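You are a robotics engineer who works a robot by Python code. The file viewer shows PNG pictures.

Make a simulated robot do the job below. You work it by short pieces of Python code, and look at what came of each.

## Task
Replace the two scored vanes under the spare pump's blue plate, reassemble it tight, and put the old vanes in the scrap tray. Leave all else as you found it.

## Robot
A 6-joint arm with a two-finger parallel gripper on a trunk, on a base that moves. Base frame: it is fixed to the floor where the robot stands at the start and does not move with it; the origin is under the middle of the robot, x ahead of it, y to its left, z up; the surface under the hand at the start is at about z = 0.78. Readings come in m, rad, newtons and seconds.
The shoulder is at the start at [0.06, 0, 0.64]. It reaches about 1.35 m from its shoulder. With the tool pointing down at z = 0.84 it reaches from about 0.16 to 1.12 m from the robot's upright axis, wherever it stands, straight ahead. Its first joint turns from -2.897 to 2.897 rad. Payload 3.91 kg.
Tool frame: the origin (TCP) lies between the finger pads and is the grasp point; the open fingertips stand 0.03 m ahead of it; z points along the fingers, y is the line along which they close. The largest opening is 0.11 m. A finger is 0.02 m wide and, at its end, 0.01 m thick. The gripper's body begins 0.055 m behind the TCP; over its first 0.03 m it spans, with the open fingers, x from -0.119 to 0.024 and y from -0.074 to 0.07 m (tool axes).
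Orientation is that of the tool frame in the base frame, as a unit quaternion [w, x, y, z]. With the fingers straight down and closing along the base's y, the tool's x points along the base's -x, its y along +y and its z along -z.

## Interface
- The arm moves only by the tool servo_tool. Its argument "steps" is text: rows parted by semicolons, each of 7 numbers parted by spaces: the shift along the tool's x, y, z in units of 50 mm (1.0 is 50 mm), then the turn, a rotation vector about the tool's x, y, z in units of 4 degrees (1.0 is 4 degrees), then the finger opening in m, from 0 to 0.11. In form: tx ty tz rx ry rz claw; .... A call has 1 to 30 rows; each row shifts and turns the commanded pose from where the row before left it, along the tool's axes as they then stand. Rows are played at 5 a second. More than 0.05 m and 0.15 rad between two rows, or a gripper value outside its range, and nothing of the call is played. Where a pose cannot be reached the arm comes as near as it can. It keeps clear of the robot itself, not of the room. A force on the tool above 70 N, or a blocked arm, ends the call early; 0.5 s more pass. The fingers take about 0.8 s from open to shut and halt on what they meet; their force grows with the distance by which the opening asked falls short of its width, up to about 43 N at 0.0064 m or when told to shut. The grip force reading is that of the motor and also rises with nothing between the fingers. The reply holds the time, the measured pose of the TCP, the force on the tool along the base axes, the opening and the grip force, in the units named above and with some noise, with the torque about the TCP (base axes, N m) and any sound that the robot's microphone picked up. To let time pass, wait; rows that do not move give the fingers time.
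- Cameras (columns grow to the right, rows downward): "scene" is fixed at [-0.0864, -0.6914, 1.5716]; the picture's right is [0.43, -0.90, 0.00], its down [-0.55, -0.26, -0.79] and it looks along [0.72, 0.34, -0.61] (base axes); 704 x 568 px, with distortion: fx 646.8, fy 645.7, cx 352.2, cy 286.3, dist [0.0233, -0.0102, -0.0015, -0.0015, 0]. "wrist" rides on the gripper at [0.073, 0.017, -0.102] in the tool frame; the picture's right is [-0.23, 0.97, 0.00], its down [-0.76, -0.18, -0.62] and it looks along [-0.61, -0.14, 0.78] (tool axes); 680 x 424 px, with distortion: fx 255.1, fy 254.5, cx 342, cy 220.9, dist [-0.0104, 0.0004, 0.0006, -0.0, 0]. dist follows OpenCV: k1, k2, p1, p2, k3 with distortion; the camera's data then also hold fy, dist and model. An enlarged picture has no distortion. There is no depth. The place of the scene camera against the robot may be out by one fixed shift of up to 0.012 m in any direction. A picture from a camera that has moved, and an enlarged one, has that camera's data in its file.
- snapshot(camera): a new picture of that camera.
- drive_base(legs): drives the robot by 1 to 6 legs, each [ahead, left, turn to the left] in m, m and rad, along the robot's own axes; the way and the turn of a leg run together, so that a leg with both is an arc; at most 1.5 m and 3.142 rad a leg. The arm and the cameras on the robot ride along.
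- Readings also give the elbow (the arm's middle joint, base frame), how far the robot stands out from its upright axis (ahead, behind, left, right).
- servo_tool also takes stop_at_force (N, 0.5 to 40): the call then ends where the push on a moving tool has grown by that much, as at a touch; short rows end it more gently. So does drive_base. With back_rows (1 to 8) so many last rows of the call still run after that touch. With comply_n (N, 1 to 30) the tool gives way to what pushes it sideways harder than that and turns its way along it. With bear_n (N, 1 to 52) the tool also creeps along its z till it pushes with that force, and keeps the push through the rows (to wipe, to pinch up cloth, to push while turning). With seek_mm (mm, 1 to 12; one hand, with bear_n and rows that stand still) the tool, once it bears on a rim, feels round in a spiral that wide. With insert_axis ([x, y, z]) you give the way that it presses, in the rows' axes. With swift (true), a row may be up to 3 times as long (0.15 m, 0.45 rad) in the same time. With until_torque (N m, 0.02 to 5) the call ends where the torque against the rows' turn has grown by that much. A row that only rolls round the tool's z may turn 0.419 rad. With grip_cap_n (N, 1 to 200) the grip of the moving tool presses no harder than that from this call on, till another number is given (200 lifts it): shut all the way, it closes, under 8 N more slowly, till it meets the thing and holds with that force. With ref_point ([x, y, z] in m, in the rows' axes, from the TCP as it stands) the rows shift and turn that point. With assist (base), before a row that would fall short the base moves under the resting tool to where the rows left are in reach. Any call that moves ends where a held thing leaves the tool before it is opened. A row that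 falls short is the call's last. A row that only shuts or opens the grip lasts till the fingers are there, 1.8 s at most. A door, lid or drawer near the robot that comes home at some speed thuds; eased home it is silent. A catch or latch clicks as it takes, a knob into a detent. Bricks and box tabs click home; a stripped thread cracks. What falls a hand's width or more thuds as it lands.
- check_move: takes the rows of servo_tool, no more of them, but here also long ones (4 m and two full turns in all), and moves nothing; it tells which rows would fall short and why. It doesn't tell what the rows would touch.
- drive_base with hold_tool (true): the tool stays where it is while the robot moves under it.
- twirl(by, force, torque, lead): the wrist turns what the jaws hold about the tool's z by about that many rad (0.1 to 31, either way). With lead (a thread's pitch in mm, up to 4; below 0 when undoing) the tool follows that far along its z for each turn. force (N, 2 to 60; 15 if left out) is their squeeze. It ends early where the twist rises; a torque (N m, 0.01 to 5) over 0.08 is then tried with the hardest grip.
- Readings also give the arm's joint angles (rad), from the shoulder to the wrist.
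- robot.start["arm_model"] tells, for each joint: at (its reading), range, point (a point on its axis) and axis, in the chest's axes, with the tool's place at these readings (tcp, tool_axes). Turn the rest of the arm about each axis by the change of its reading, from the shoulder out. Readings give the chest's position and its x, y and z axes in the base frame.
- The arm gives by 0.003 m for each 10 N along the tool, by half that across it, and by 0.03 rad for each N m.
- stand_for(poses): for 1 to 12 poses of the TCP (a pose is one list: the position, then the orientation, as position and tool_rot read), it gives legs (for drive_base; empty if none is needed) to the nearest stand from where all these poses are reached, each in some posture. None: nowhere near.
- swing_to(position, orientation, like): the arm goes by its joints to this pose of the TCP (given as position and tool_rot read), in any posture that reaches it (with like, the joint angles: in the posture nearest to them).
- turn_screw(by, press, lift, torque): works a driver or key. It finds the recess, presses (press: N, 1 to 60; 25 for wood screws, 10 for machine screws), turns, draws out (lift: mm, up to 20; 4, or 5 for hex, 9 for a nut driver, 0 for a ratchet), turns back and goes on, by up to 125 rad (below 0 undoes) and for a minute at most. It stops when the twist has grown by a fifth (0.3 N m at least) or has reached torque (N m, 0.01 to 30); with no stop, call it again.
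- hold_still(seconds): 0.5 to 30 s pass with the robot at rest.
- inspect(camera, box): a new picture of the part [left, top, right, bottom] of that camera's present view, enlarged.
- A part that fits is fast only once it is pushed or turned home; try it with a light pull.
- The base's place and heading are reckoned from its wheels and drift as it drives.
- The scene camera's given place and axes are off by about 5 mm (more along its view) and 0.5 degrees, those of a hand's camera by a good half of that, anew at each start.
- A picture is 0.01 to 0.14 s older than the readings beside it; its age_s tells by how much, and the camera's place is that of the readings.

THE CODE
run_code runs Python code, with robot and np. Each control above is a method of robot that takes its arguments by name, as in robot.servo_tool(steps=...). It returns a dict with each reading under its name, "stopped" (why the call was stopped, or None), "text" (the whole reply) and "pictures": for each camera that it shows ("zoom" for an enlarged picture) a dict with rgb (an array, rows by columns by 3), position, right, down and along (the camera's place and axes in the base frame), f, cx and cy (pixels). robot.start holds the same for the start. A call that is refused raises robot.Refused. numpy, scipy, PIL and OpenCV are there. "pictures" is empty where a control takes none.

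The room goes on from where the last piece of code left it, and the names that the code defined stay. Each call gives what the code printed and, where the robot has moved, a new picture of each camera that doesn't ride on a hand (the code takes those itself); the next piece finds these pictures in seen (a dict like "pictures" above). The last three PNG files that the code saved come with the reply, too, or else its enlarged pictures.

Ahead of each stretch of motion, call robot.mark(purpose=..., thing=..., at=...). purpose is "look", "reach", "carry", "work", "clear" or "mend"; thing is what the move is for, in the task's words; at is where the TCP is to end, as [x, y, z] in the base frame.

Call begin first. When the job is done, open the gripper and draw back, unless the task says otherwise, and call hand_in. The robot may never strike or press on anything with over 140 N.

Request:
begin()

```text
The code runs in /workdir/runs/start0.
time: 0.0
position: [0.596, 0.0072, 1.1875]
tool_rot: [0.0, 0.001, 1.0, 0.0]
force: [-0.4, -0.8, 0.2]
torque: [-0.02, 0.02, 0.0]
finger_gap: 0.1103
finger_force: 0.1
joint angles: [-0.014, -0.066, 0.0, 1.428, 0.0, 1.778, 0.014]
elbow: [0.0668, -0.0024, 1.233]
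robot x, y, heading: [-0.0008, 0.0006, -0.002]
stands out: [0.719, 0.305, 0.305, 0.305]
chest position: [0.0613, 0.0007, 0.6388]
chest axes: [[1.0, 0.0, -0.0026], [0.0, 1.0, 0.0], [0.0026, 0.0, 1.0]]
at 0 s; pictures: scene
```

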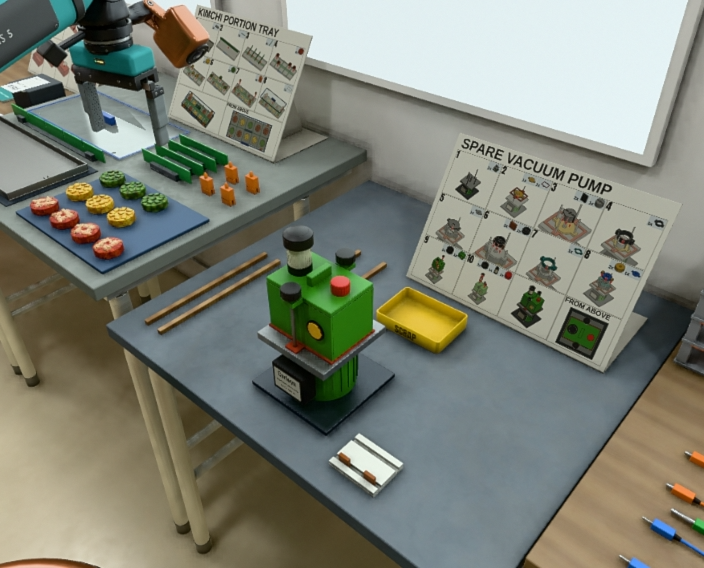

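```python
from PIL import Image
import cv2
print(robot.start.keys())
print(robot.start['arm_model'])
def save(p,name):
    Image.fromarray(p['rgb']).save(name)
r=robot.inspect(camera='scene',box=[400,120,690,380]); save(r['pictures']['zoom'],'a.png')
print({k:v for k,v in r['pictures']['zoom'].items() if k!='rgb'}, r['pictures']['zoom']['rgb'].shape)
r=robot.inspect(camera='scene',box=[230,210,430,440]); save(r['pictures']['zoom'],'b.png')
r=robot.snapshot(camera='wrist'); save(r['pictures']['wrist'],'c.png')
print({k:v for k,v in r['pictures']['wrist'].items() if k!='rgb'})
```

```text
dict_keys(['stopped', 'text', 'time', 'position', 'tool_rot', 'force', 'torque', 'finger_gap', 'finger_force', 'joint angles', 'elbow', 'robot x, y, heading', 'stands out', 'chest position', 'chest axes', 'pictures', 'arm_model'])
{'at': [-0.01466, -0.06667, 0.0, 1.42785, -0.00017, 1.77849, 0.01466], 'range': [[-2.86234, 2.86234], [-1.46608, 2.05949], [0.0, 0.0], [0.03491, 2.56563], [-2.86234, 2.86234], [-2.00713, 2.00713], [-3.00197, 3.00197]], 'point': [[-0.0013, 0.0, -0.1493], [-0.0017, 0.0, 0.0007], [-0.014, -0.0002, 0.1781], [0.0034, 0.0001, 0.5953], [0.1649, 0.0024, 0.6773], [0.5286, 0.0078, 0.7557], [0.5289, 0.0078, 0.6857]], 'axis': [[0.0026, 0.0, -1.0], [-0.0147, 0.9999, 0.0], [0.0, 0.0, 0.0], [-0.0147, 0.9999, 0.0], [0.9775, 0.0144, 0.2105], [-0.0147, 0.9999, -0.0002], [0.0045, -0.0001, -1.0]], 'slides': [False, False, False, False, False, False, False], 'tcp': [0.5295, 0.0078, 0.5507], 'tool_axes': [[-1.0, 0.0, -0.0045], [0.0, 1.0, -0.0001], [0.0045, -0.0001, -1.0]]}
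{'position': array([-0.0864, -0.6914,  1.5716]), 'right': array([ 0.4296, -0.903 ,  0.    ]), 'down': array([-0.5481, -0.2607, -0.7947]), 'along': array([ 0.7176,  0.3414, -0.607 ]), 'f': 1416.5, 'cx': -68.2, 'cy': 363.8, 'age_s': 0.037} (570, 704, 3)
{'position': array([0.5214, 0.0246, 1.2893]), 'right': array([ 2.257e-01,  9.741e-01, -2.000e-04]), 'down': array([ 0.7633, -0.1767,  0.6214]), 'along': array([ 0.6054, -0.1404, -0.7834]), 'f': 255.1, 'cx': 342.0, 'cy': 220.9, 'fy': 254.5, 'dist': array([-0.0104,  0.0004,  0.0006, -0.    ,  0.    ]), 'model': 'radial', 'age_s': 0.05}
at 0 s; pictures: a.png, b.png, c.png
```

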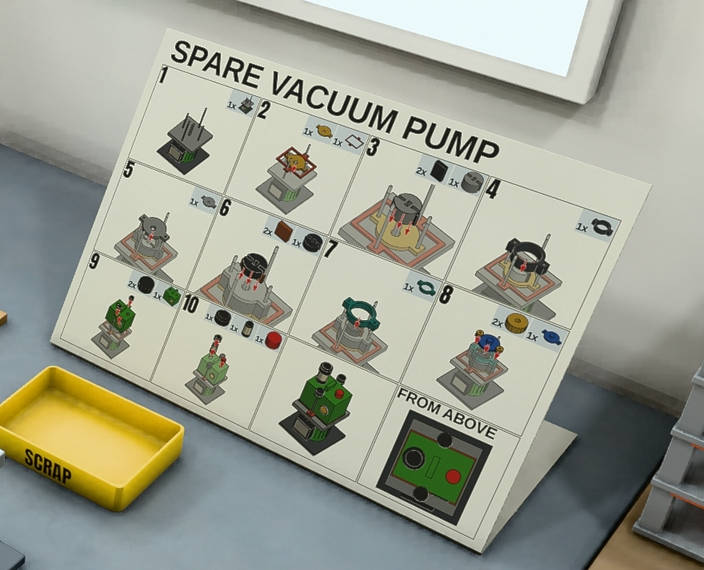

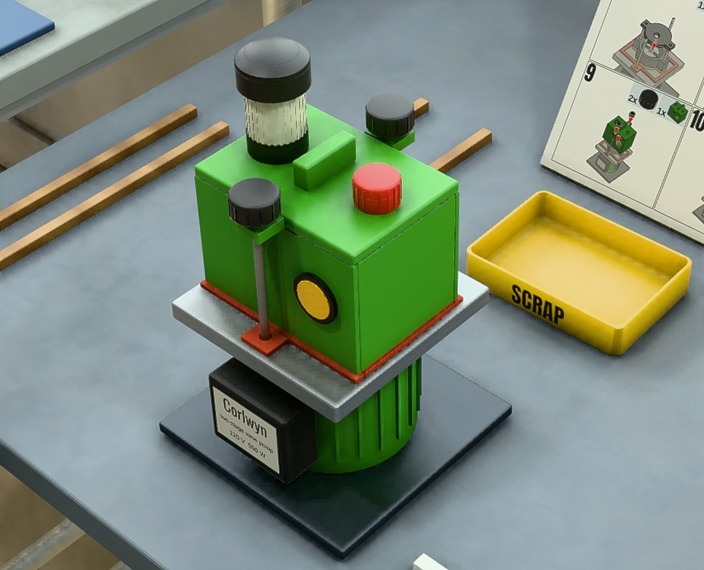

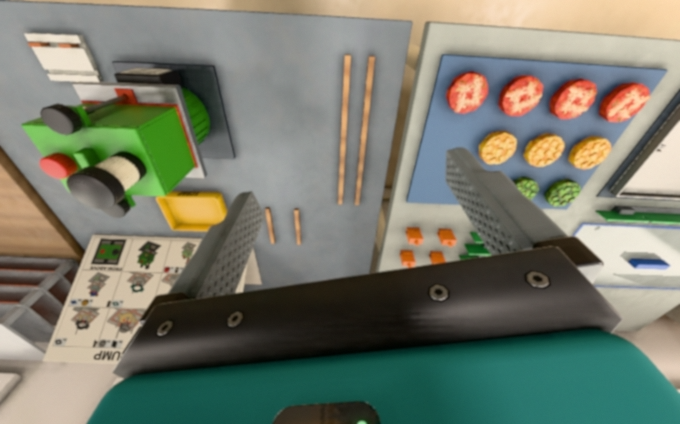

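```python
def zoom(cam,box,name):
    r=robot.inspect(camera=cam,box=box); p=r['pictures']['zoom']; save(p,name); return p
zoom('scene',[440,140,560,240],'a.png')
zoom('scene',[530,165,660,275],'b.png')
zoom('scene',[415,195,535,315],'c.png')
```

```text
at 0 s; pictures: a.png, b.png, c.png
```

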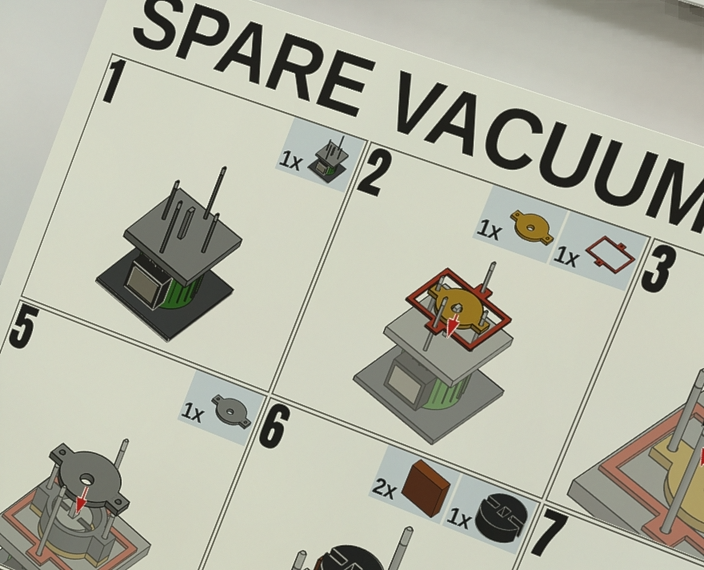

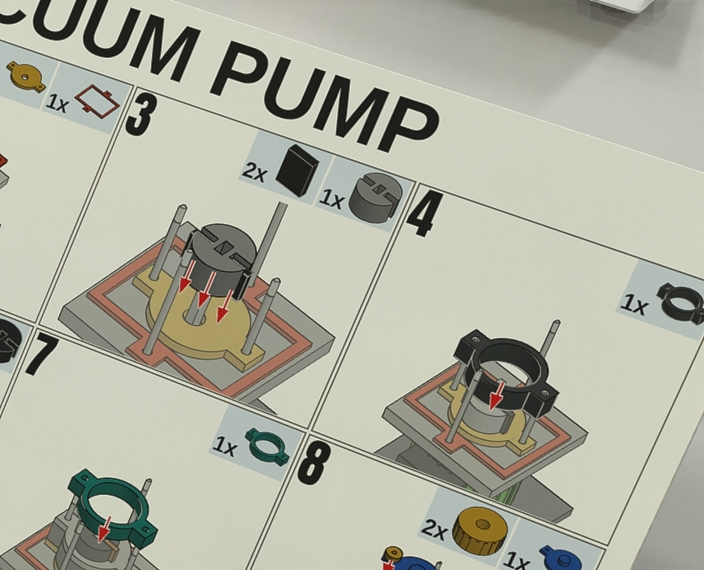

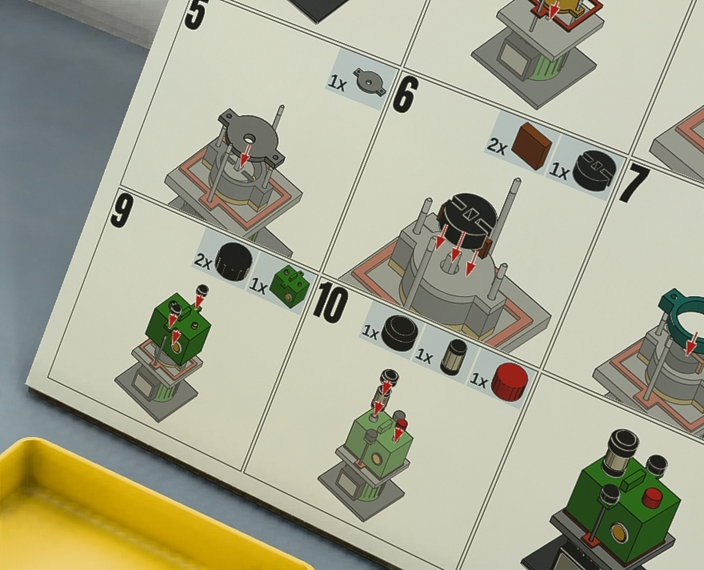

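```python
zoom('scene',[515,235,645,335],'a.png')
zoom('scene',[495,275,625,375],'b.png')
zoom('scene',[315,420,420,505],'c.png')
```

```text
at 0 s; pictures: a.png, b.png, c.png
```

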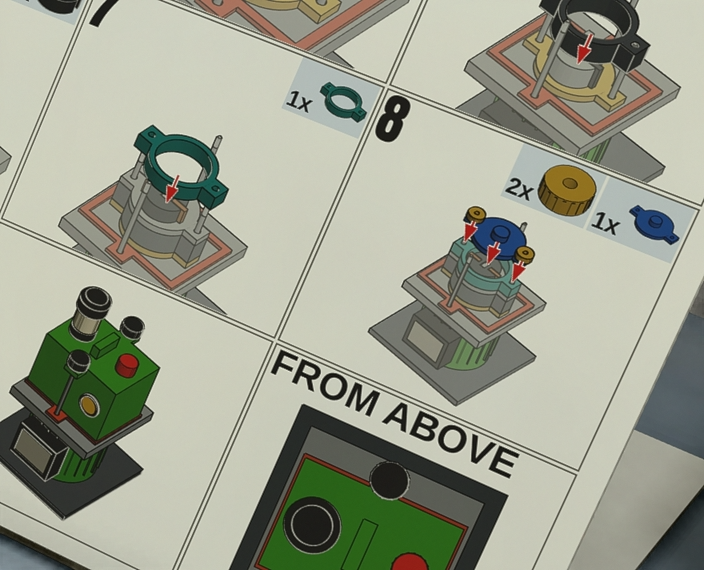

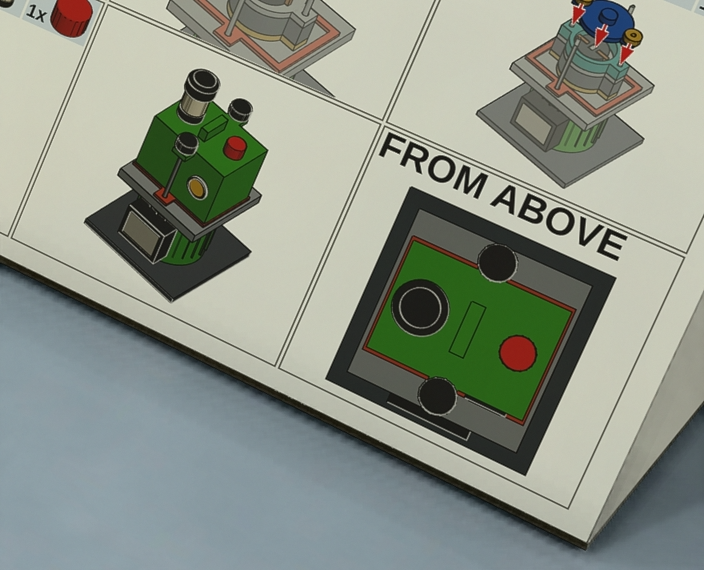

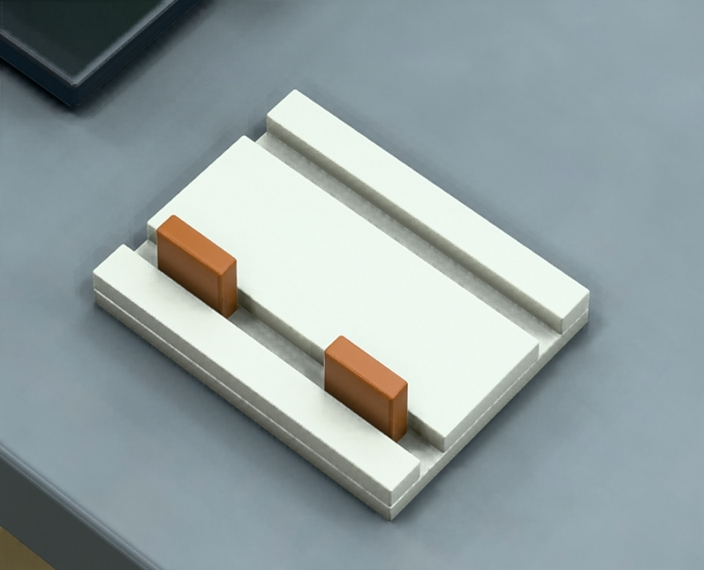

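```python
W0a=zoom('wrist',[0,20,250,240],'a.png')
S0a=zoom('scene',[255,215,385,335],'b.png')
S0b=zoom('scene',[130,230,400,350],'c.png')
print(W0a['rgb'].shape,{k:v for k,v in W0a.items() if k!='rgb'})
print(S0a['rgb'].shape,{k:v for k,v in S0a.items() if k!='rgb'})
```

```text
(423, 680, 3) {'position': array([0.5214, 0.0246, 1.2893]), 'right': array([ 2.257e-01,  9.741e-01, -2.000e-04]), 'down': array([ 0.7633, -0.1767,  0.6214]), 'along': array([ 0.6054, -0.1404, -0.7834]), 'f': 477.6, 'cx': 690.3, 'cy': 387.3, 'age_s': 0.05}
(570, 704, 3) {'position': array([-0.0864, -0.6914,  1.5716]), 'right': array([ 0.4296, -0.903 ,  0.    ]), 'down': array([-0.5481, -0.2607, -0.7947]), 'along': array([ 0.7176,  0.3414, -0.607 ]), 'f': 3065.4, 'cx': 504.1, 'cy': 338.2, 'age_s': 0.037}
at 0 s; pictures: a.png, b.png, c.png
```

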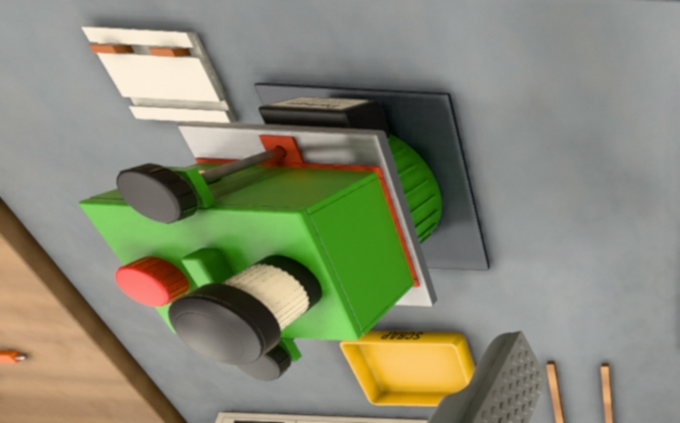

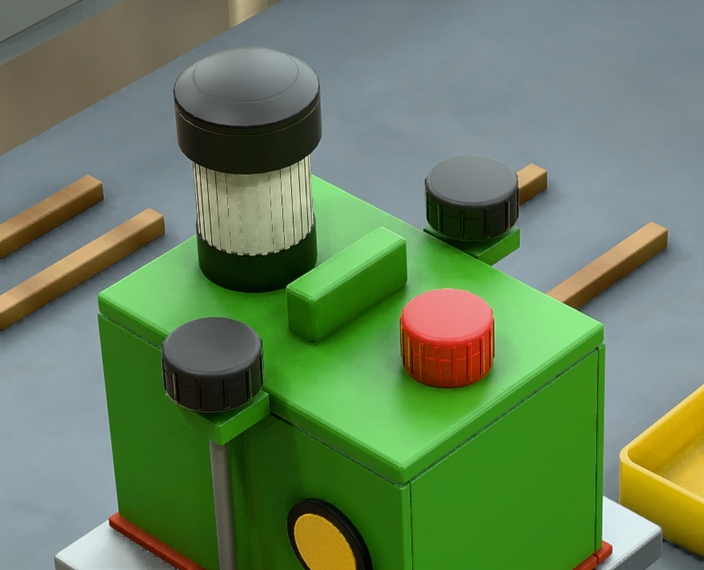

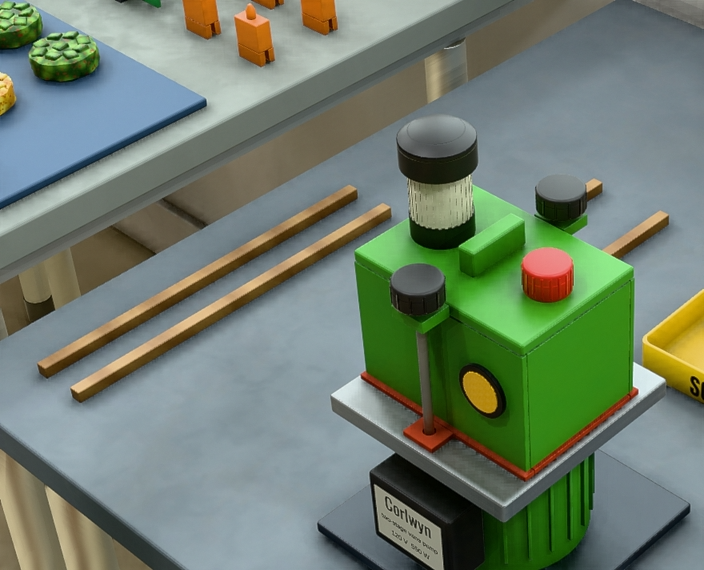

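```python
from scipy.spatial.transform import Rotation as Rot
np.set_printoptions(precision=4,suppress=True,linewidth=150)
def ray(p,uv):
    u,v=uv
    if 'dist' in p and p.get('dist') is not None:
        K=np.array([[p['f'],0,p['cx']],[0,p.get('fy',p['f']),p['cy']],[0,0,1]])
        x,y=cv2.undistortPoints(np.array([[[u,v]]],float),K,np.array(p['dist'],float))[0,0]
    else:
        x=(u-p['cx'])/p['f']; y=(v-p['cy'])/p.get('fy',p['f'])
    d=np.array(p['along'])+x*np.array(p['right'])+y*np.array(p['down'])
    return np.array(p['position'],float), d/np.linalg.norm(d)
def proj(p,X):
    X=np.atleast_2d(X)-np.array(p['position'])
    c=np.c_[X@p['right'],X@p['down'],X@p['along']]
    if 'dist' in p and p.get('dist') is not None:
        K=np.array([[p['f'],0,p['cx']],[0,p.get('fy',p['f']),p['cy']],[0,0,1]])
        return cv2.projectPoints(c,np.zeros(3),np.zeros(3),K,np.array(p['dist'],float))[0][:,0]
    return np.c_[p['cx']+p['f']*c[:,0]/c[:,2],p['cy']+p.get('fy',p['f'])*c[:,1]/c[:,2]]
def onz(p,uv,z):
    o,d=ray(p,uv); return o+d*(z-o[2])/d[2]
def tri(*obs):
    A=np.zeros((3,3));b=np.zeros(3);rs=[]
    for p,uv in obs:
        o,d=ray(p,uv);M=np.eye(3)-np.outer(d,d);A+=M;b+=M@o;rs.append((o,d))
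    X=np.linalg.solve(A,b)
    return X,[round(float(np.linalg.norm(np.cross(X-o,d))),4) for o,d in rs]
for n,w,s in [('knob',(148,194),(212,346)),('red',(143,283),(447,315)),('filter',(213,325),(247,80)),('c1',(80,203),(403,470)),('c2',(305,210),(99,297)),('c3',(358,338),(313,175))]:
    print(n,tri((W0a,w),(S0a,s)))
S=robot.snapshot(camera='scene')['pictures']['scene']
W0=robot.snapshot(camera='wrist')['pictures']['wrist']
print({k:v for k,v in S.items() if k!='rgb'})
for n,w,s in [('flange near+y',(385,131),(331,396)),('flange near-y',(178,124),(503,507)),('base near+y',(448,94),(318,526))]:
    print(n,tri((W0a,w),(S0b,s)))
for n,w,s in [('stickL1',(372,57),(42,367)),('stickL1far',(357,204),(353,188)),('stickL2',(348,56),(76,391)),('stickL2far',(341,204),(387,207)),('s1',(298,244),(598,182)),('s2',(273,243),(664,213))]:
    print(n,tri((W0,w),(S0b,s)))
```

```text
knob (array([ 0.5343, -0.2967,  1.0087]), [0.0026, 0.0026])
red (array([ 0.5793, -0.3532,  1.0072]), [0.0032, 0.0032])
filter (array([ 0.6006, -0.2737,  1.0569]), [0.0043, 0.0043])
c1 (array([ 0.5293, -0.3641,  0.9889]), [0.0017, 0.0017])
c2 (array([ 0.5657, -0.2354,  0.9861]), [0.003, 0.003])
c3 (array([ 0.6565, -0.2646,  0.9857]), [0.0028, 0.0028])
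{'position': array([-0.0864, -0.6914,  1.5716]), 'right': array([ 0.4296, -0.903 ,  0.    ]), 'down': array([-0.5481, -0.2607, -0.7947]), 'along': array([ 0.7176,  0.3414, -0.607 ]), 'f': 646.8, 'cx': 352.2, 'cy': 286.3, 'fy': 645.7, 'dist': array([ 0.0233, -0.0102, -0.0015, -0.0015,  0.    ]), 'model': 'radial', 'age_s': 0.037}
flange near+y (array([ 0.5438, -0.2202,  0.8861]), [0.0048, 0.0048])
flange near-y (array([ 0.5028, -0.362 ,  0.8915]), [0.0024, 0.0024])
base near+y (array([ 0.5334, -0.2075,  0.7797]), [0.0029, 0.0029])
stickL1 (array([0.5839, 0.0605, 0.7774]), [0.004, 0.004])
stickL1far (array([ 0.88  , -0.0214,  0.7734]), [0.003, 0.003])
stickL2 (array([0.5733, 0.0212, 0.7776]), [0.0039, 0.0039])
stickL2far (array([ 0.8715, -0.0597,  0.7717]), [0.0022, 0.0022])
s1 (array([ 0.9711, -0.2049,  0.7777]), [0.0019, 0.0019])
s2 (array([ 0.9534, -0.2717,  0.7771]), [0.0026, 0.0026])
at 0 s; pictures: none, as the robot has not moved
```

```python
G0=zoom('scene',[40,0,220,170],'a.png')
G1=zoom('scene',[65,70,185,165],'b.png')
G2=zoom('wrist',[130,120,610,340],'c.png')
st=robot.start
def Rq(q): return Rot.from_quat([q[1],q[2],q[3],q[0]]).as_matrix()
P=np.array(st['position']);R=Rq(st['tool_rot'])
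for sy in (-1,1):
  for sx in (-1,1):
    X=P+R@np.array([sx*0.01,sy*0.055,0.03]); print(sx,sy,proj(G1,X),proj(G2,X))
for uv in [(552,362),(605,364)]: print(onz(W0a,uv,0.777))
```

```text
-1 -1 [[564.6823 415.5816]] [[187.8309 188.9881]]
1 -1 [[513.1837 446.5649]] [[168.4733 152.4084]]
-1 1 [[229.0996 338.3342]] [[432.9229 141.8474]]
1 1 [[174.706  367.0214]] [[433.0523  97.0202]]
[ 0.835  -0.2347  0.777 ]
[ 0.8537 -0.1679  0.777 ]
at 0 s; pictures: a.png, b.png, c.png
```

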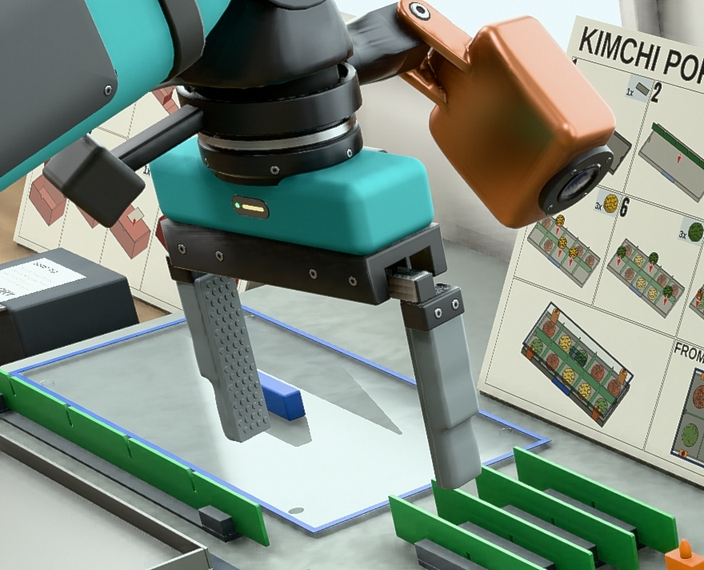

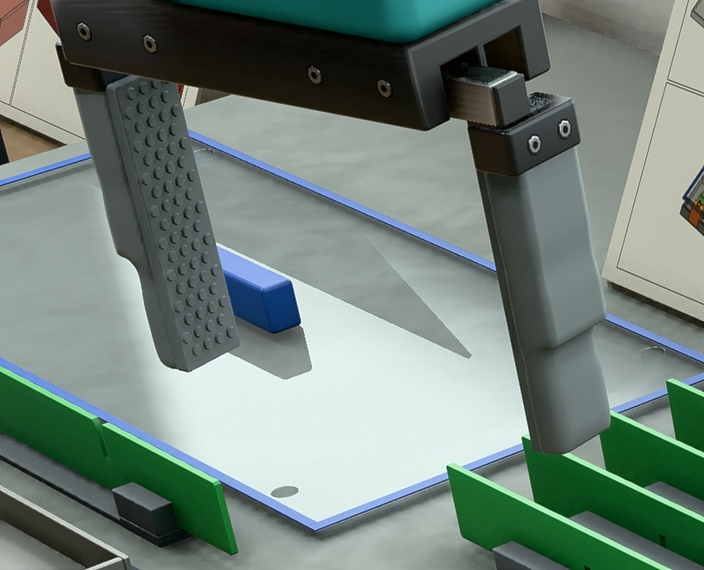

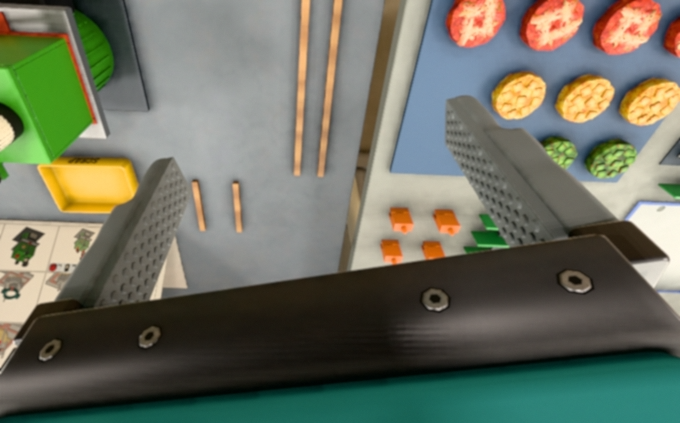

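```python
import time
rs=[robot.snapshot(camera='wrist') for i in range(5)]
print(rs[0].keys()); print(rs[0]['text'])
for r in rs: print(r.get('position'),r.get('tool_rot'),r['pictures']['wrist']['position'],r['pictures']['wrist']['along'])
def Ryaw(a):
    # fingers down; a = yaw (deg) from the start orientation
    return Rot.from_euler('z',a,degrees=True).as_matrix()@np.diag([-1.,1,-1])
def qof(R):
    q=Rot.from_matrix(R).as_quat(); return [q[3],q[0],q[1],q[2]]
def yawof(R): return np.degrees(np.arctan2(-R[0,1],R[1,1]))
for n,uv in [('tray1',(377,313)),('tray2',(408,287)),('tray3',(467,318)),('tray4',(437,344))]: print(n,onz(S,uv,0.795))
for n,uv in [('table near+y',(107,324)),('table near',(418,567)),('far +y',(371,180)),('-y edge',(530,545)),('-y far',(690,320)),('board1',(407,277)),('board2',(604,371))]: print(n,onz(S,uv,0.772))
for n,uv in [('h1',(329,461)),('h2',(359,434)),('h3',(403,464)),('h4',(373,494))]: print(n,onz(S,uv,0.782))
```

```text
dict_keys(['stopped', 'text', 'taken', 'pictures'])
taken
None None [0.5214 0.0246 1.2893] [ 0.6054 -0.1404 -0.7834]
None None [0.5214 0.0246 1.2893] [ 0.6054 -0.1404 -0.7834]
None None [0.5214 0.0246 1.2893] [ 0.6054 -0.1404 -0.7834]
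None None [0.5214 0.0246 1.2893] [ 0.6054 -0.1404 -0.7834]
None None [0.5214 0.0246 1.2893] [ 0.6054 -0.1404 -0.7834]
tray1 [ 0.777  -0.3322  0.795 ]
tray2 [ 0.877  -0.3551  0.795 ]
tray3 [ 0.8355 -0.4891  0.795 ]
tray4 [ 0.7439 -0.4627  0.795 ]
table near+y [0.5543 0.1247 0.772 ]
table near [ 0.3534 -0.5768  0.772 ]
far +y [ 1.2904 -0.0904  0.772 ]
-y edge [ 0.4465 -0.7006  0.772 ]
-y far [ 1.0385 -0.8669  0.772 ]
board1 [ 0.9365 -0.3307  0.772 ]
board2 [ 0.8273 -0.7407  0.772 ]
h1 [ 0.4459 -0.4001  0.782 ]
h2 [ 0.511  -0.4189  0.782 ]
h3 [ 0.488  -0.5014  0.782 ]
h4 [ 0.422  -0.4822  0.782 ]
at 0 s; pictures: none, as the robot has not moved
```

```python
from scipy.spatial.transform import Slerp
class St: pass
C=St(); C.P=np.array(st['position'],float); C.R=Rq(st['tool_rot']); C.g=0.11; C.last=st; C.log=[]
def rows_for(poses,P0=None,R0=None):
    P=C.P.copy() if P0 is None else P0; R=C.R.copy() if R0 is None else R0; out=[]
    for p,r,g in poses:
        t=R.T@(p-P)/0.05; w=np.degrees(Rot.from_matrix(R.T@r).as_rotvec())/4
        out.append(' '.join('%.5f'%x for x in [*t,*w,g])); P=p;R=r
    return '; '.join(out)
def plan(wps,v=0.2,w=0.62,blend=0.04,acc=0.45):
    # wps: (pos, R or None, opening or None[, speed]) ; rounded corners, eased ends, 0.2 s rows
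    Ps=[C.P.copy()];Rs=[C.R];Gs=[C.g];Vs=[]
    for wp in wps:
        Ps.append(np.array(wp[0],float)); Rs.append(Rs[-1] if len(wp)<2 or wp[1] is None else wp[1]); Gs.append(Gs[-1] if len(wp)<3 or wp[2] is None else wp[2]); Vs.append(wp[3] if len(wp)>3 else v)
    n=len(Ps)-1; L=[max(np.linalg.norm(Ps[i+1]-Ps[i]),1e-6) for i in range(n)]
    s=np.linspace(0,n,n*400+1); X=np.array([np.interp(s,np.arange(n+1),[p[k] for p in Ps]) for k in range(3)]).T
    for i in range(1,n):
        b=min(blend,L[i-1]*0.5,L[i]*0.5); a0=i-b/L[i-1]; a1=i+b/L[i]
        A=Ps[i]+(Ps[i-1]-Ps[i])*b/L[i-1]; B=Ps[i]+(Ps[i+1]-Ps[i])*b/L[i]
        m=(s>=a0)&(s<=a1); t=np.interp(s[m],[a0,i,a1],[0,.5,1])[:,None]
        X[m]=(1-t)**2*A+2*t*(1-t)*Ps[i]+t**2*B
    sl=Slerp(np.arange(n+1),Rot.from_matrix(np.array(Rs))); RR=sl(s); G=np.interp(s,np.arange(n+1),Gs)
    dl=np.linalg.norm(np.diff(X,axis=0),axis=1); da=(RR[:-1].inv()*RR[1:]).magnitude()
    d=np.maximum(np.maximum(dl,da*v/w),1e-9); vm=np.array([Vs[min(int(x),n-1)] for x in s],float)
    vm[0]=vm[-1]=0.0
    for i in range(1,len(s)): vm[i]=min(vm[i],np.sqrt(vm[i-1]**2+2*acc*d[i-1]))
    for i in range(len(s)-2,-1,-1): vm[i]=min(vm[i],np.sqrt(vm[i+1]**2+2*acc*d[i]))
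    T=np.r_[0,np.cumsum(2*d/(vm[1:]+vm[:-1]))]; N=max(1,int(np.ceil(T[-1]/0.2)))
    ss=np.interp(np.linspace(0,T[-1],N+1)[1:],T,s)
    return [(np.array([np.interp(x,s,X[:,k]) for k in range(3)]),sl(min(x,n)).as_matrix(),float(np.interp(x,s,G))) for x in ss]
def note(r):
    C.last=r; C.Pm=np.array(r['position'],float); C.Rm=Rq(r['tool_rot'])
def brief(r):
    e=Rot.from_matrix(C.Rm@C.R.T).as_rotvec()
    print('t',r['time'],'pos',C.Pm,'err mm',np.round((C.Pm-C.P)*1e3,1),'yaw %.1f'%yawof(C.Rm),'rot err deg',np.round(np.degrees(e),2),'F',r['force'],'T',r['torque'],'gap',r['finger_gap'],r['finger_force'],'stop',r['stopped'])
def play(poses,verbose=False,**kw):
    for i in range(0,len(poses),30):
        ch=poses[i:i+30]
        r=robot.servo_tool(steps=rows_for(ch),**kw); note(r)
        C.P,C.R,C.g=ch[-1][0].copy(),ch[-1][1].copy(),ch[-1][2]
        brief(r)
        if verbose or r['stopped'] or 'sound' in r['text'] or 'heard' in r['text']: print(r['text'])
        if r['stopped']:
            C.P=C.Pm.copy(); break
    return r
def go(wps,v=0.2,w=0.62,blend=0.04,acc=0.45,**kw): return play(plan(wps,v,w,blend,acc),**kw)
PICS={}
def wpic(name,box=None,fn=None):
    p=robot.snapshot(camera='wrist')['pictures']['wrist'] if box is None else robot.inspect(camera='wrist',box=box)['pictures']['zoom']
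    p=dict(p); p['P']=C.Pm.copy(); p['R']=C.Rm.copy(); p['cam']='wrist'; p['Pc']=C.P.copy(); p['Rc']=C.R.copy(); p['gap']=C.last['finger_gap']; PICS[name]=p
    if fn: save(p,fn)
    return p
def spic(name,box=None,fn=None):
    p=robot.snapshot(camera='scene')['pictures']['scene'] if box is None else robot.inspect(camera='scene',box=box)['pictures']['zoom']
    p=dict(p); p['P']=C.Pm.copy(); p['R']=C.Rm.copy(); p['cam']='scene'; p['gap']=C.last['finger_gap']; PICS[name]=p
    if fn: save(p,fn)
    return p
note(st)
for nm,p,cam in [('W0',W0,'wrist'),('W0a',W0a,'wrist'),('G2',G2,'wrist'),('S',S,'scene'),('S0a',S0a,'scene'),('S0b',S0b,'scene'),('G0',G0,'scene'),('G1',G1,'scene')]:
    p.update(P=C.Pm.copy(),R=C.Rm.copy(),cam=cam,gap=0.1103); PICS[nm]=p
wpic('W0b',[0,20,120,110]); wpic('W0c',[20,70,150,220])
RP=Ryaw(-16)
tgt=np.array([0.534,-0.297,1.125])
pl=plan([((0.545,-0.25,1.16),RP,0.05),(tgt,RP,0.05)])
print(len(pl),robot.check_move(steps=rows_for(pl))['text'])
robot.mark(purpose='reach',thing='near black knob of the pump case',at=[0.534,-0.297,1.024])
r=play(pl,verbose=True)
wpic('W1',None,'a.png'); wpic('W1a',[220,60,480,260],'b.png')
```

```text
11 every row is in reach
t 3.6 pos [ 0.5333 -0.2969  1.1256] err mm [-0.7  0.1  0.6] yaw -16.0 rot err deg [ 0.34 -0.05  0.02] F [-0.6, -0.4, 0.4] T [0.02, -0.02, -0.02] gap 0.0504 0.1 stop None
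time: 3.6
position: [0.5333, -0.2969, 1.1256]
tool_rot: [0.0, 0.139, 0.99, 0.003]
force: [-0.6, -0.4, 0.4]
torque: [0.02, -0.02, -0.02]
finger_gap: 0.0504
finger_force: 0.1
joint angles: [0.562, -0.052, 0.0, 1.527, 0.003, 1.667, -0.283]
elbow: [0.0728, -0.0092, 1.2331]
joints allow a turn about the tool's z of: [3.142, -2.618]
robot x, y, heading: [-0.0008, 0.0006, -0.002]
stands out: [0.653, 0.305, 0.305, 0.415]
chest position: [0.0611, -0.0011, 0.6393]
chest axes: [[1.0, 0.0, -0.0024], [0.0, 1.0, 0.0009], [0.0024, -0.0009, 1.0]]
at 4 s; pictures: scene, a.png, b.png
```

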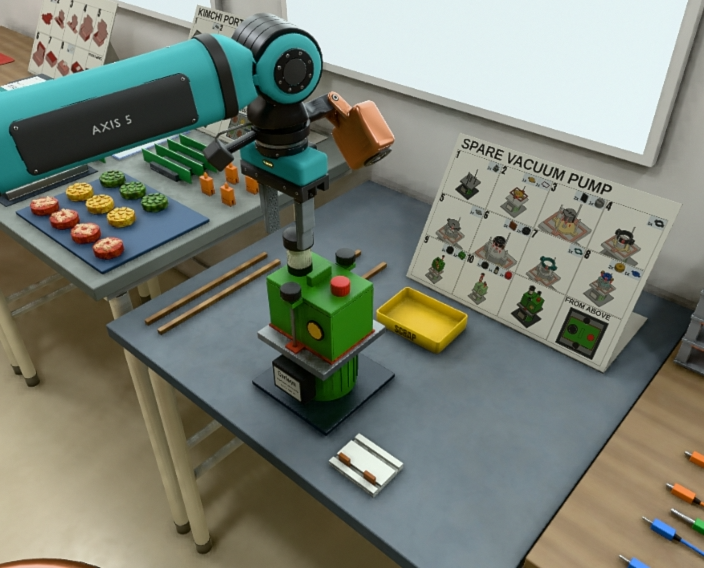

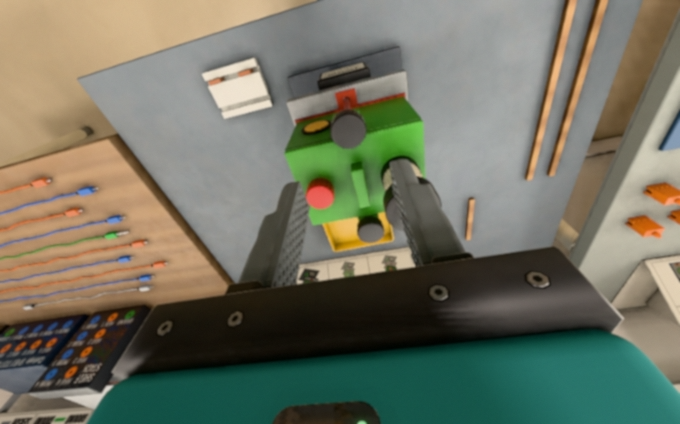

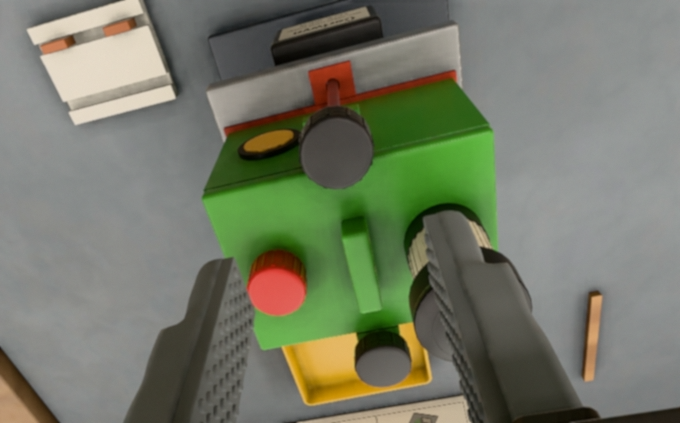

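```python
print(r['tool_rot'],r['position'])
wpic('W1b',[275,40,435,160],'a.png'); wpic('W1c',[275,140,435,250],'b.png'); spic('S1a',[240,150,350,260],'c.png')
```

```text
[0.0, 0.139, 0.99, 0.003] [0.5333, -0.2969, 1.1256]
at 4 s; pictures: a.png, b.png, c.png
```

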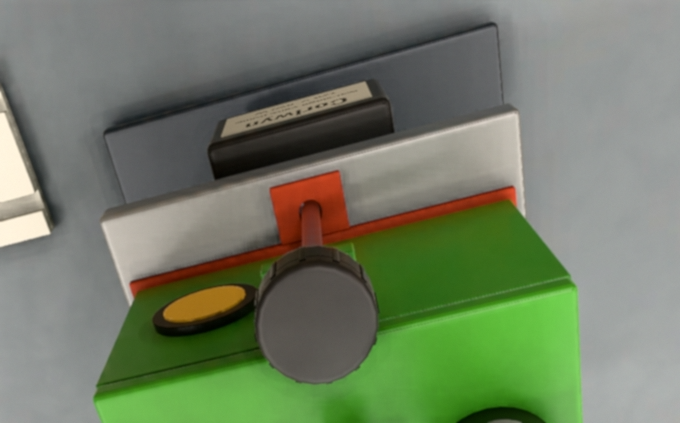

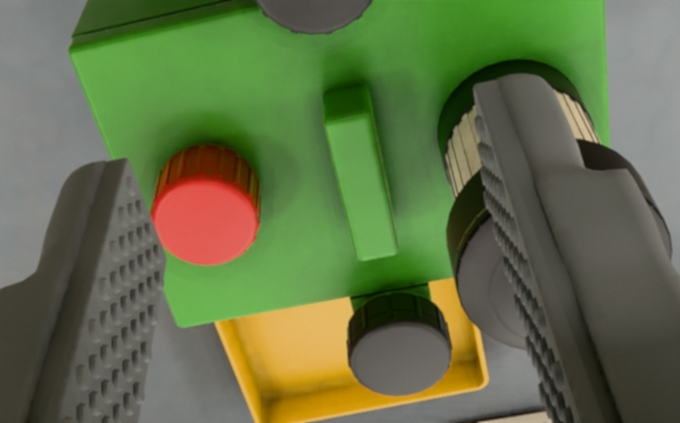

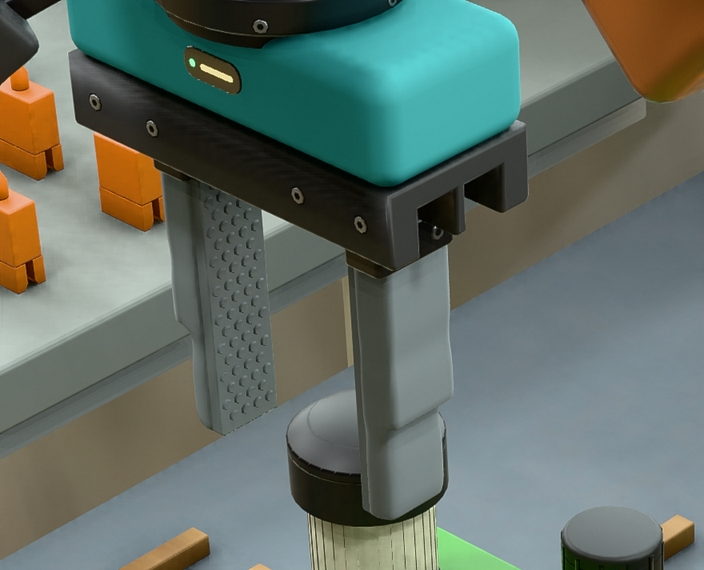

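```python
wpic('W1d',[190,45,290,125],'a.png'); save(PICS['W0b'],'b.png'); save(PICS['W0c'],'c.png')
spic('Sh',[315,420,420,505]); spic('Sb',[230,210,430,440])
```

```text
at 4 s; pictures: a.png, b.png, c.png
```

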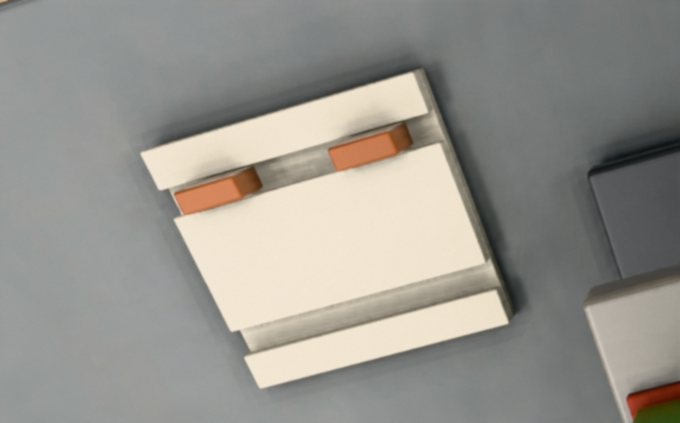

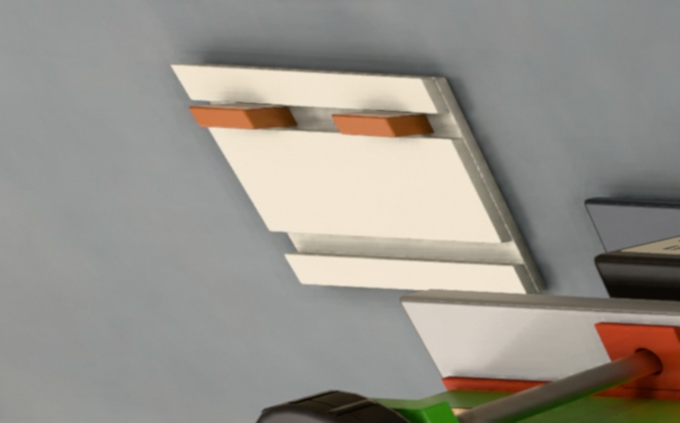

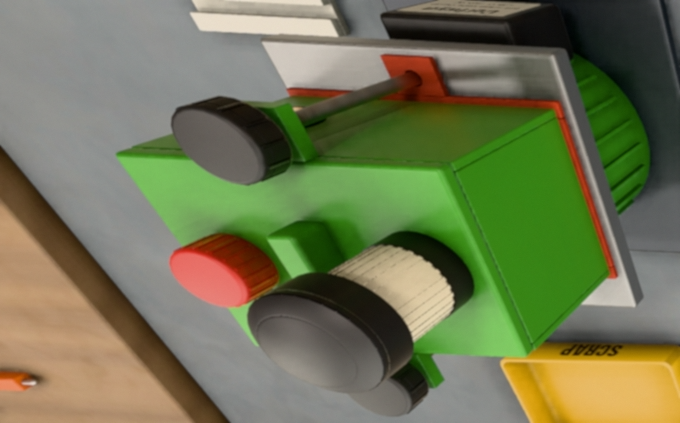

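```python
from scipy.optimize import least_squares
OBS={
'hA':[('W0b',171,65),('W1d',141,153),('Sh',391,493)],
'hB':[('W0b',423,76),('W1d',413,71),('Sh',93,273)],
'hC':[('W0b',270,230),('W1d',231,331),('Sh',538,344)],
'hD':[('W0b',501,242),('W1d',486,262),('Sh',246,136)],
'hE':[('W0b',302,284),('W1d',260,388),('Sh',589,291)],
'hF':[('W1d',508,323),('Sh',296,89)],
'hG':[('W0b',452,139),('W1d',441,143),('Sh',147,223)],
'hH':[('W0b',285,254),('W1d',244,355),('Sh',562,319)],
'knob1':[('W0c',217,145),('W1b',317,322),('S0a',212,346)],
'red':[('W0c',208,277),('W1c',205,222),('S0a',447,315)],
'knob2':[('W1c',401,358),('S0a',471,181)],
'c1':[('W0c',117,154),('W1b',95,398),('S0a',403,470)],
'c2':[('W0c',452,167),('W1b',577,286),('S0a',99,297)],
'c4':[('W1c',179,327),('S0a',604,326)],
'tab-':[('W0c',382,55),('W1b',270,187),('S0b',432,448)],
'tab+':[('W0c',432,56),('W1b',339,171),('S0b',404,431)],
'fl-':[('W0c',262,41),('W1b',101,221),('S0b',503,507)],
'fl+':[('W0c',553,53),('W1b',518,110),('S0b',331,396)],
'base+':[('W0a',448,94),('W1b',496,26),('S0b',318,526)],
'base-':[('W0b',585,202),('W1b',104,133),('Sb',343,553)],
'st1':[('W0',357,204),('W1',553,175),('S0b',352,189)],
'st2':[('W0',341,204),('W1',530,179),('S0b',386,208)],
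'st3':[('W0a',605,365),('W1a',596,294)],
}
# tool-fixed points: screws (index 0..3), fingertips (sx,sy)
SCR=[('G2',0,50,350),('G2',1,149,337),('G2',2,435,299),('G2',3,575,281),('G1',0,384,88),('G1',1,315,75),('G1',2,150,44),('G1',3,84,31),('S1a',0,360,224),('S1a',1,297,195),('S1a',2,152,128),('S1a',3,95,102)]
TIP=[('G2',1,-1,172,157),('G2',-1,-1,187,190),('G2',1,1,447,99),('G2',-1,1,446,143),('W1c',1,-1,126,158),('W1c',1,1,475,85),('G1',1,1,188,371),('G1',-1,1,240,345),('G1',1,-1,533,449),('S1a',1,1,223,436),('S1a',-1,1,276,406),('S1a',1,-1,363,510)]
CAL=dict(wrist=np.zeros(6),scene=np.zeros(6))
def corr(p,cal=None):
    d=(cal or CAL)[p['cam']]
    M=np.c_[p['right'],p['down'],p['along']]; U,_,Vt=np.linalg.svd(M); M=U@Vt
    q=dict(p); q['position']=np.array(p['position'])+M@d[:3]; M2=M@Rot.from_rotvec(d[3:]).as_matrix()
    q['right'],q['down'],q['along']=M2.T; return q
def cp(n): return corr(PICS[n])
def bundle(verbose=True):
    names=list(OBS); X0=[tri(*[(cp(n),(u,v)) for n,u,v in OBS[k]])[0] for k in names]
    x0=np.r_[CAL['wrist'],CAL['scene'],[0.024,0.05,0.03,-0.065,0.0],[0.01,0,0.03],np.ravel(X0)]
    used=set([o[0] for k in names for o in OBS[k]]+[o[0] for o in SCR+TIP])
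    def res(x,lab=False):
        cal=dict(wrist=x[:6],scene=x[6:12]); sx,a,b,sz,y0=x[12:17]; w,e,zt=x[17:20]; X=x[20:].reshape(-1,3)
        cs={n:corr(PICS[n],cal) for n in used}; out=[];L=[]
        def add(n,Xw,u,v,l,s=1):
            p=cs[n]; sig=1.5*s if 'dist' not in p else 0.8*s
            # floor for pose noise
            sig=np.hypot(sig,0.0003*p['f']/np.linalg.norm(Xw-p['position']))
            out.extend((proj(p,Xw)[0]-[u,v])/sig); L.append((l,n))
        for k,Xk in zip(names,X):
            for n,u,v in OBS[k]: add(n,Xk,u,v,k)
        for n,i,u,v in SCR: add(n,PICS[n]['P']+PICS[n]['R']@[sx,y0+[-a,-b,b,a][i],sz],u,v,'scr%d'%i)
        for n,s1,s2,u,v in TIP: add(n,PICS[n]['P']+PICS[n]['R']@[s1*w,s2*(PICS[n]['gap']/2+e),zt],u,v,'tip%d%d'%(s1,s2),1.5)
        if lab: return np.array(out).reshape(-1,2),L
        return np.r_[out,x[:3]/0.003,x[3:6]/0.006,x[6:9]/0.009,x[9:12]/0.009,(w-0.01)/0.001,e/0.0015,(zt-0.03)/0.0007,y0/0.0005]
    s=least_squares(res,x0,loss='soft_l1',x_scale=0.001); x=s.x
    CAL['wrist']=x[:6].copy(); CAL['scene']=x[6:12].copy()
    sd=np.sqrt(np.diag(np.linalg.inv(s.jac.T@s.jac)))
    PT={k:v for k,v in zip(names,x[20:].reshape(-1,3))}
    print('wrist',x[:3]*1e3,np.degrees(x[3:6]),'sd',sd[:3]*1e3,np.degrees(sd[3:6]));print('scene',x[6:9]*1e3,np.degrees(x[9:12]));print('tool',x[12:20]*1e3)
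    rr,L=res(x,True); print('rms',np.sqrt((rr**2).mean()),[(l,np.round(r,1)) for l,r in zip(L,rr) if np.abs(r).max()>2])
    if verbose:
        for i,k in enumerate(names): print(k,PT[k],np.round(sd[20+3*i:23+3*i]*1e3,1))
    return PT
PT=bundle()
```

```text
wrist [-2.1331 -1.3866  1.9495] [ 0.0738 -0.2025 -0.1733] sd [0.3449 0.7254 0.7935] [0.2022 0.0934 0.0599]
scene [1.3881 4.132  8.2836] [ 0.2728 -0.4805  0.3021]
tool [ 22.639   46.1024  25.3107 -64.0437   0.2183   9.2786   0.9705  29.8382]
rms 0.47815779090831323 [(('c2', 'S0a'), array([0.1, 2.2]))]
hA [ 0.4172 -0.4762  0.7911] [0.9 0.8 1.6]
hB [ 0.4401 -0.3945  0.7909] [0.9 0.7 1.5]
hC [ 0.4648 -0.4895  0.7909] [0.9 0.9 1.5]
hD [ 0.488  -0.4083  0.7912] [1.  0.8 1.5]
hE [ 0.4819 -0.4942  0.7912] [1.  0.9 1.5]
hF [ 0.5048 -0.413   0.7916] [1.1 0.8 1.6]
hG [ 0.4572 -0.3992  0.7911] [0.9 0.8 1.5]
hH [ 0.4724 -0.4915  0.7911] [0.9 0.9 1.5]
knob1 [ 0.5321 -0.2935  1.0122] [0.6 0.5 1. ]
red [ 0.5767 -0.3498  1.0112] [0.7 0.5 1.1]
knob2 [ 0.6438 -0.325   1.0118] [1.2 0.6 1.3]
c1 [ 0.5266 -0.36    0.9922] [0.6 0.6 1.1]
c2 [ 0.5636 -0.233   0.9893] [0.8 0.6 1.3]
c4 [ 0.6151 -0.3849  0.9924] [1.  0.7 1.3]
tab- [ 0.5196 -0.3017  0.9014] [0.9 0.8 1.5]
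tab+ [ 0.5263 -0.2794  0.9002] [0.9 0.7 1.5]
fl- [ 0.5008 -0.3585  0.8968] [0.8 0.8 1.4]
fl+ [ 0.5389 -0.2214  0.8968] [0.9 0.7 1.3]
base+ [ 0.5304 -0.2053  0.7884] [1.3 0.9 1.9]
base- [ 0.4841 -0.3674  0.7908] [1.  0.9 1.6]
st1 [ 0.864  -0.0227  0.7892] [3.4 1.9 3. ]
st2 [ 0.8561 -0.06    0.786 ] [3.2 1.8 2.9]
st3 [ 0.8479 -0.1691  0.7848] [3.5 1.6 4. ]
at 4 s; pictures: none, as the robot has not moved
```

```python
RP=Ryaw(-15.7)
U=np.array([np.cos(np.radians(-15.7)),np.sin(np.radians(-15.7)),0]); V=np.array([-U[1],U[0],0]); Z=np.array([0,0,1.])
K1=np.array([0.5321,-0.2935,0]); K2=np.array([0.6438,-0.325,0])
robot.mark(purpose='reach',thing='near black knob of the pump case',at=[0.5321,-0.2935,1.030])
r=go([(K1+[0.0005,-0.0002,1.075],RP,0.044),(K1+[0.0005,-0.0002,1.030],RP,0.044,0.1)],v=0.15)
wpic('W2',None,None); wpic('W2a',[260,110,430,250],'a.png'); spic('S2a',[250,235,350,325],'b.png')
```

```text
t 5.3 pos [ 0.5331 -0.2922  1.03  ] err mm [0.5 1.5 0. ] yaw -15.5 rot err deg [0.24 0.08 0.19] F [0.0, -0.1, -0.1] T [0.0, -0.03, -0.02] gap 0.0441 0.0 stop None
at 5 s; pictures: scene, a.png, b.png
```

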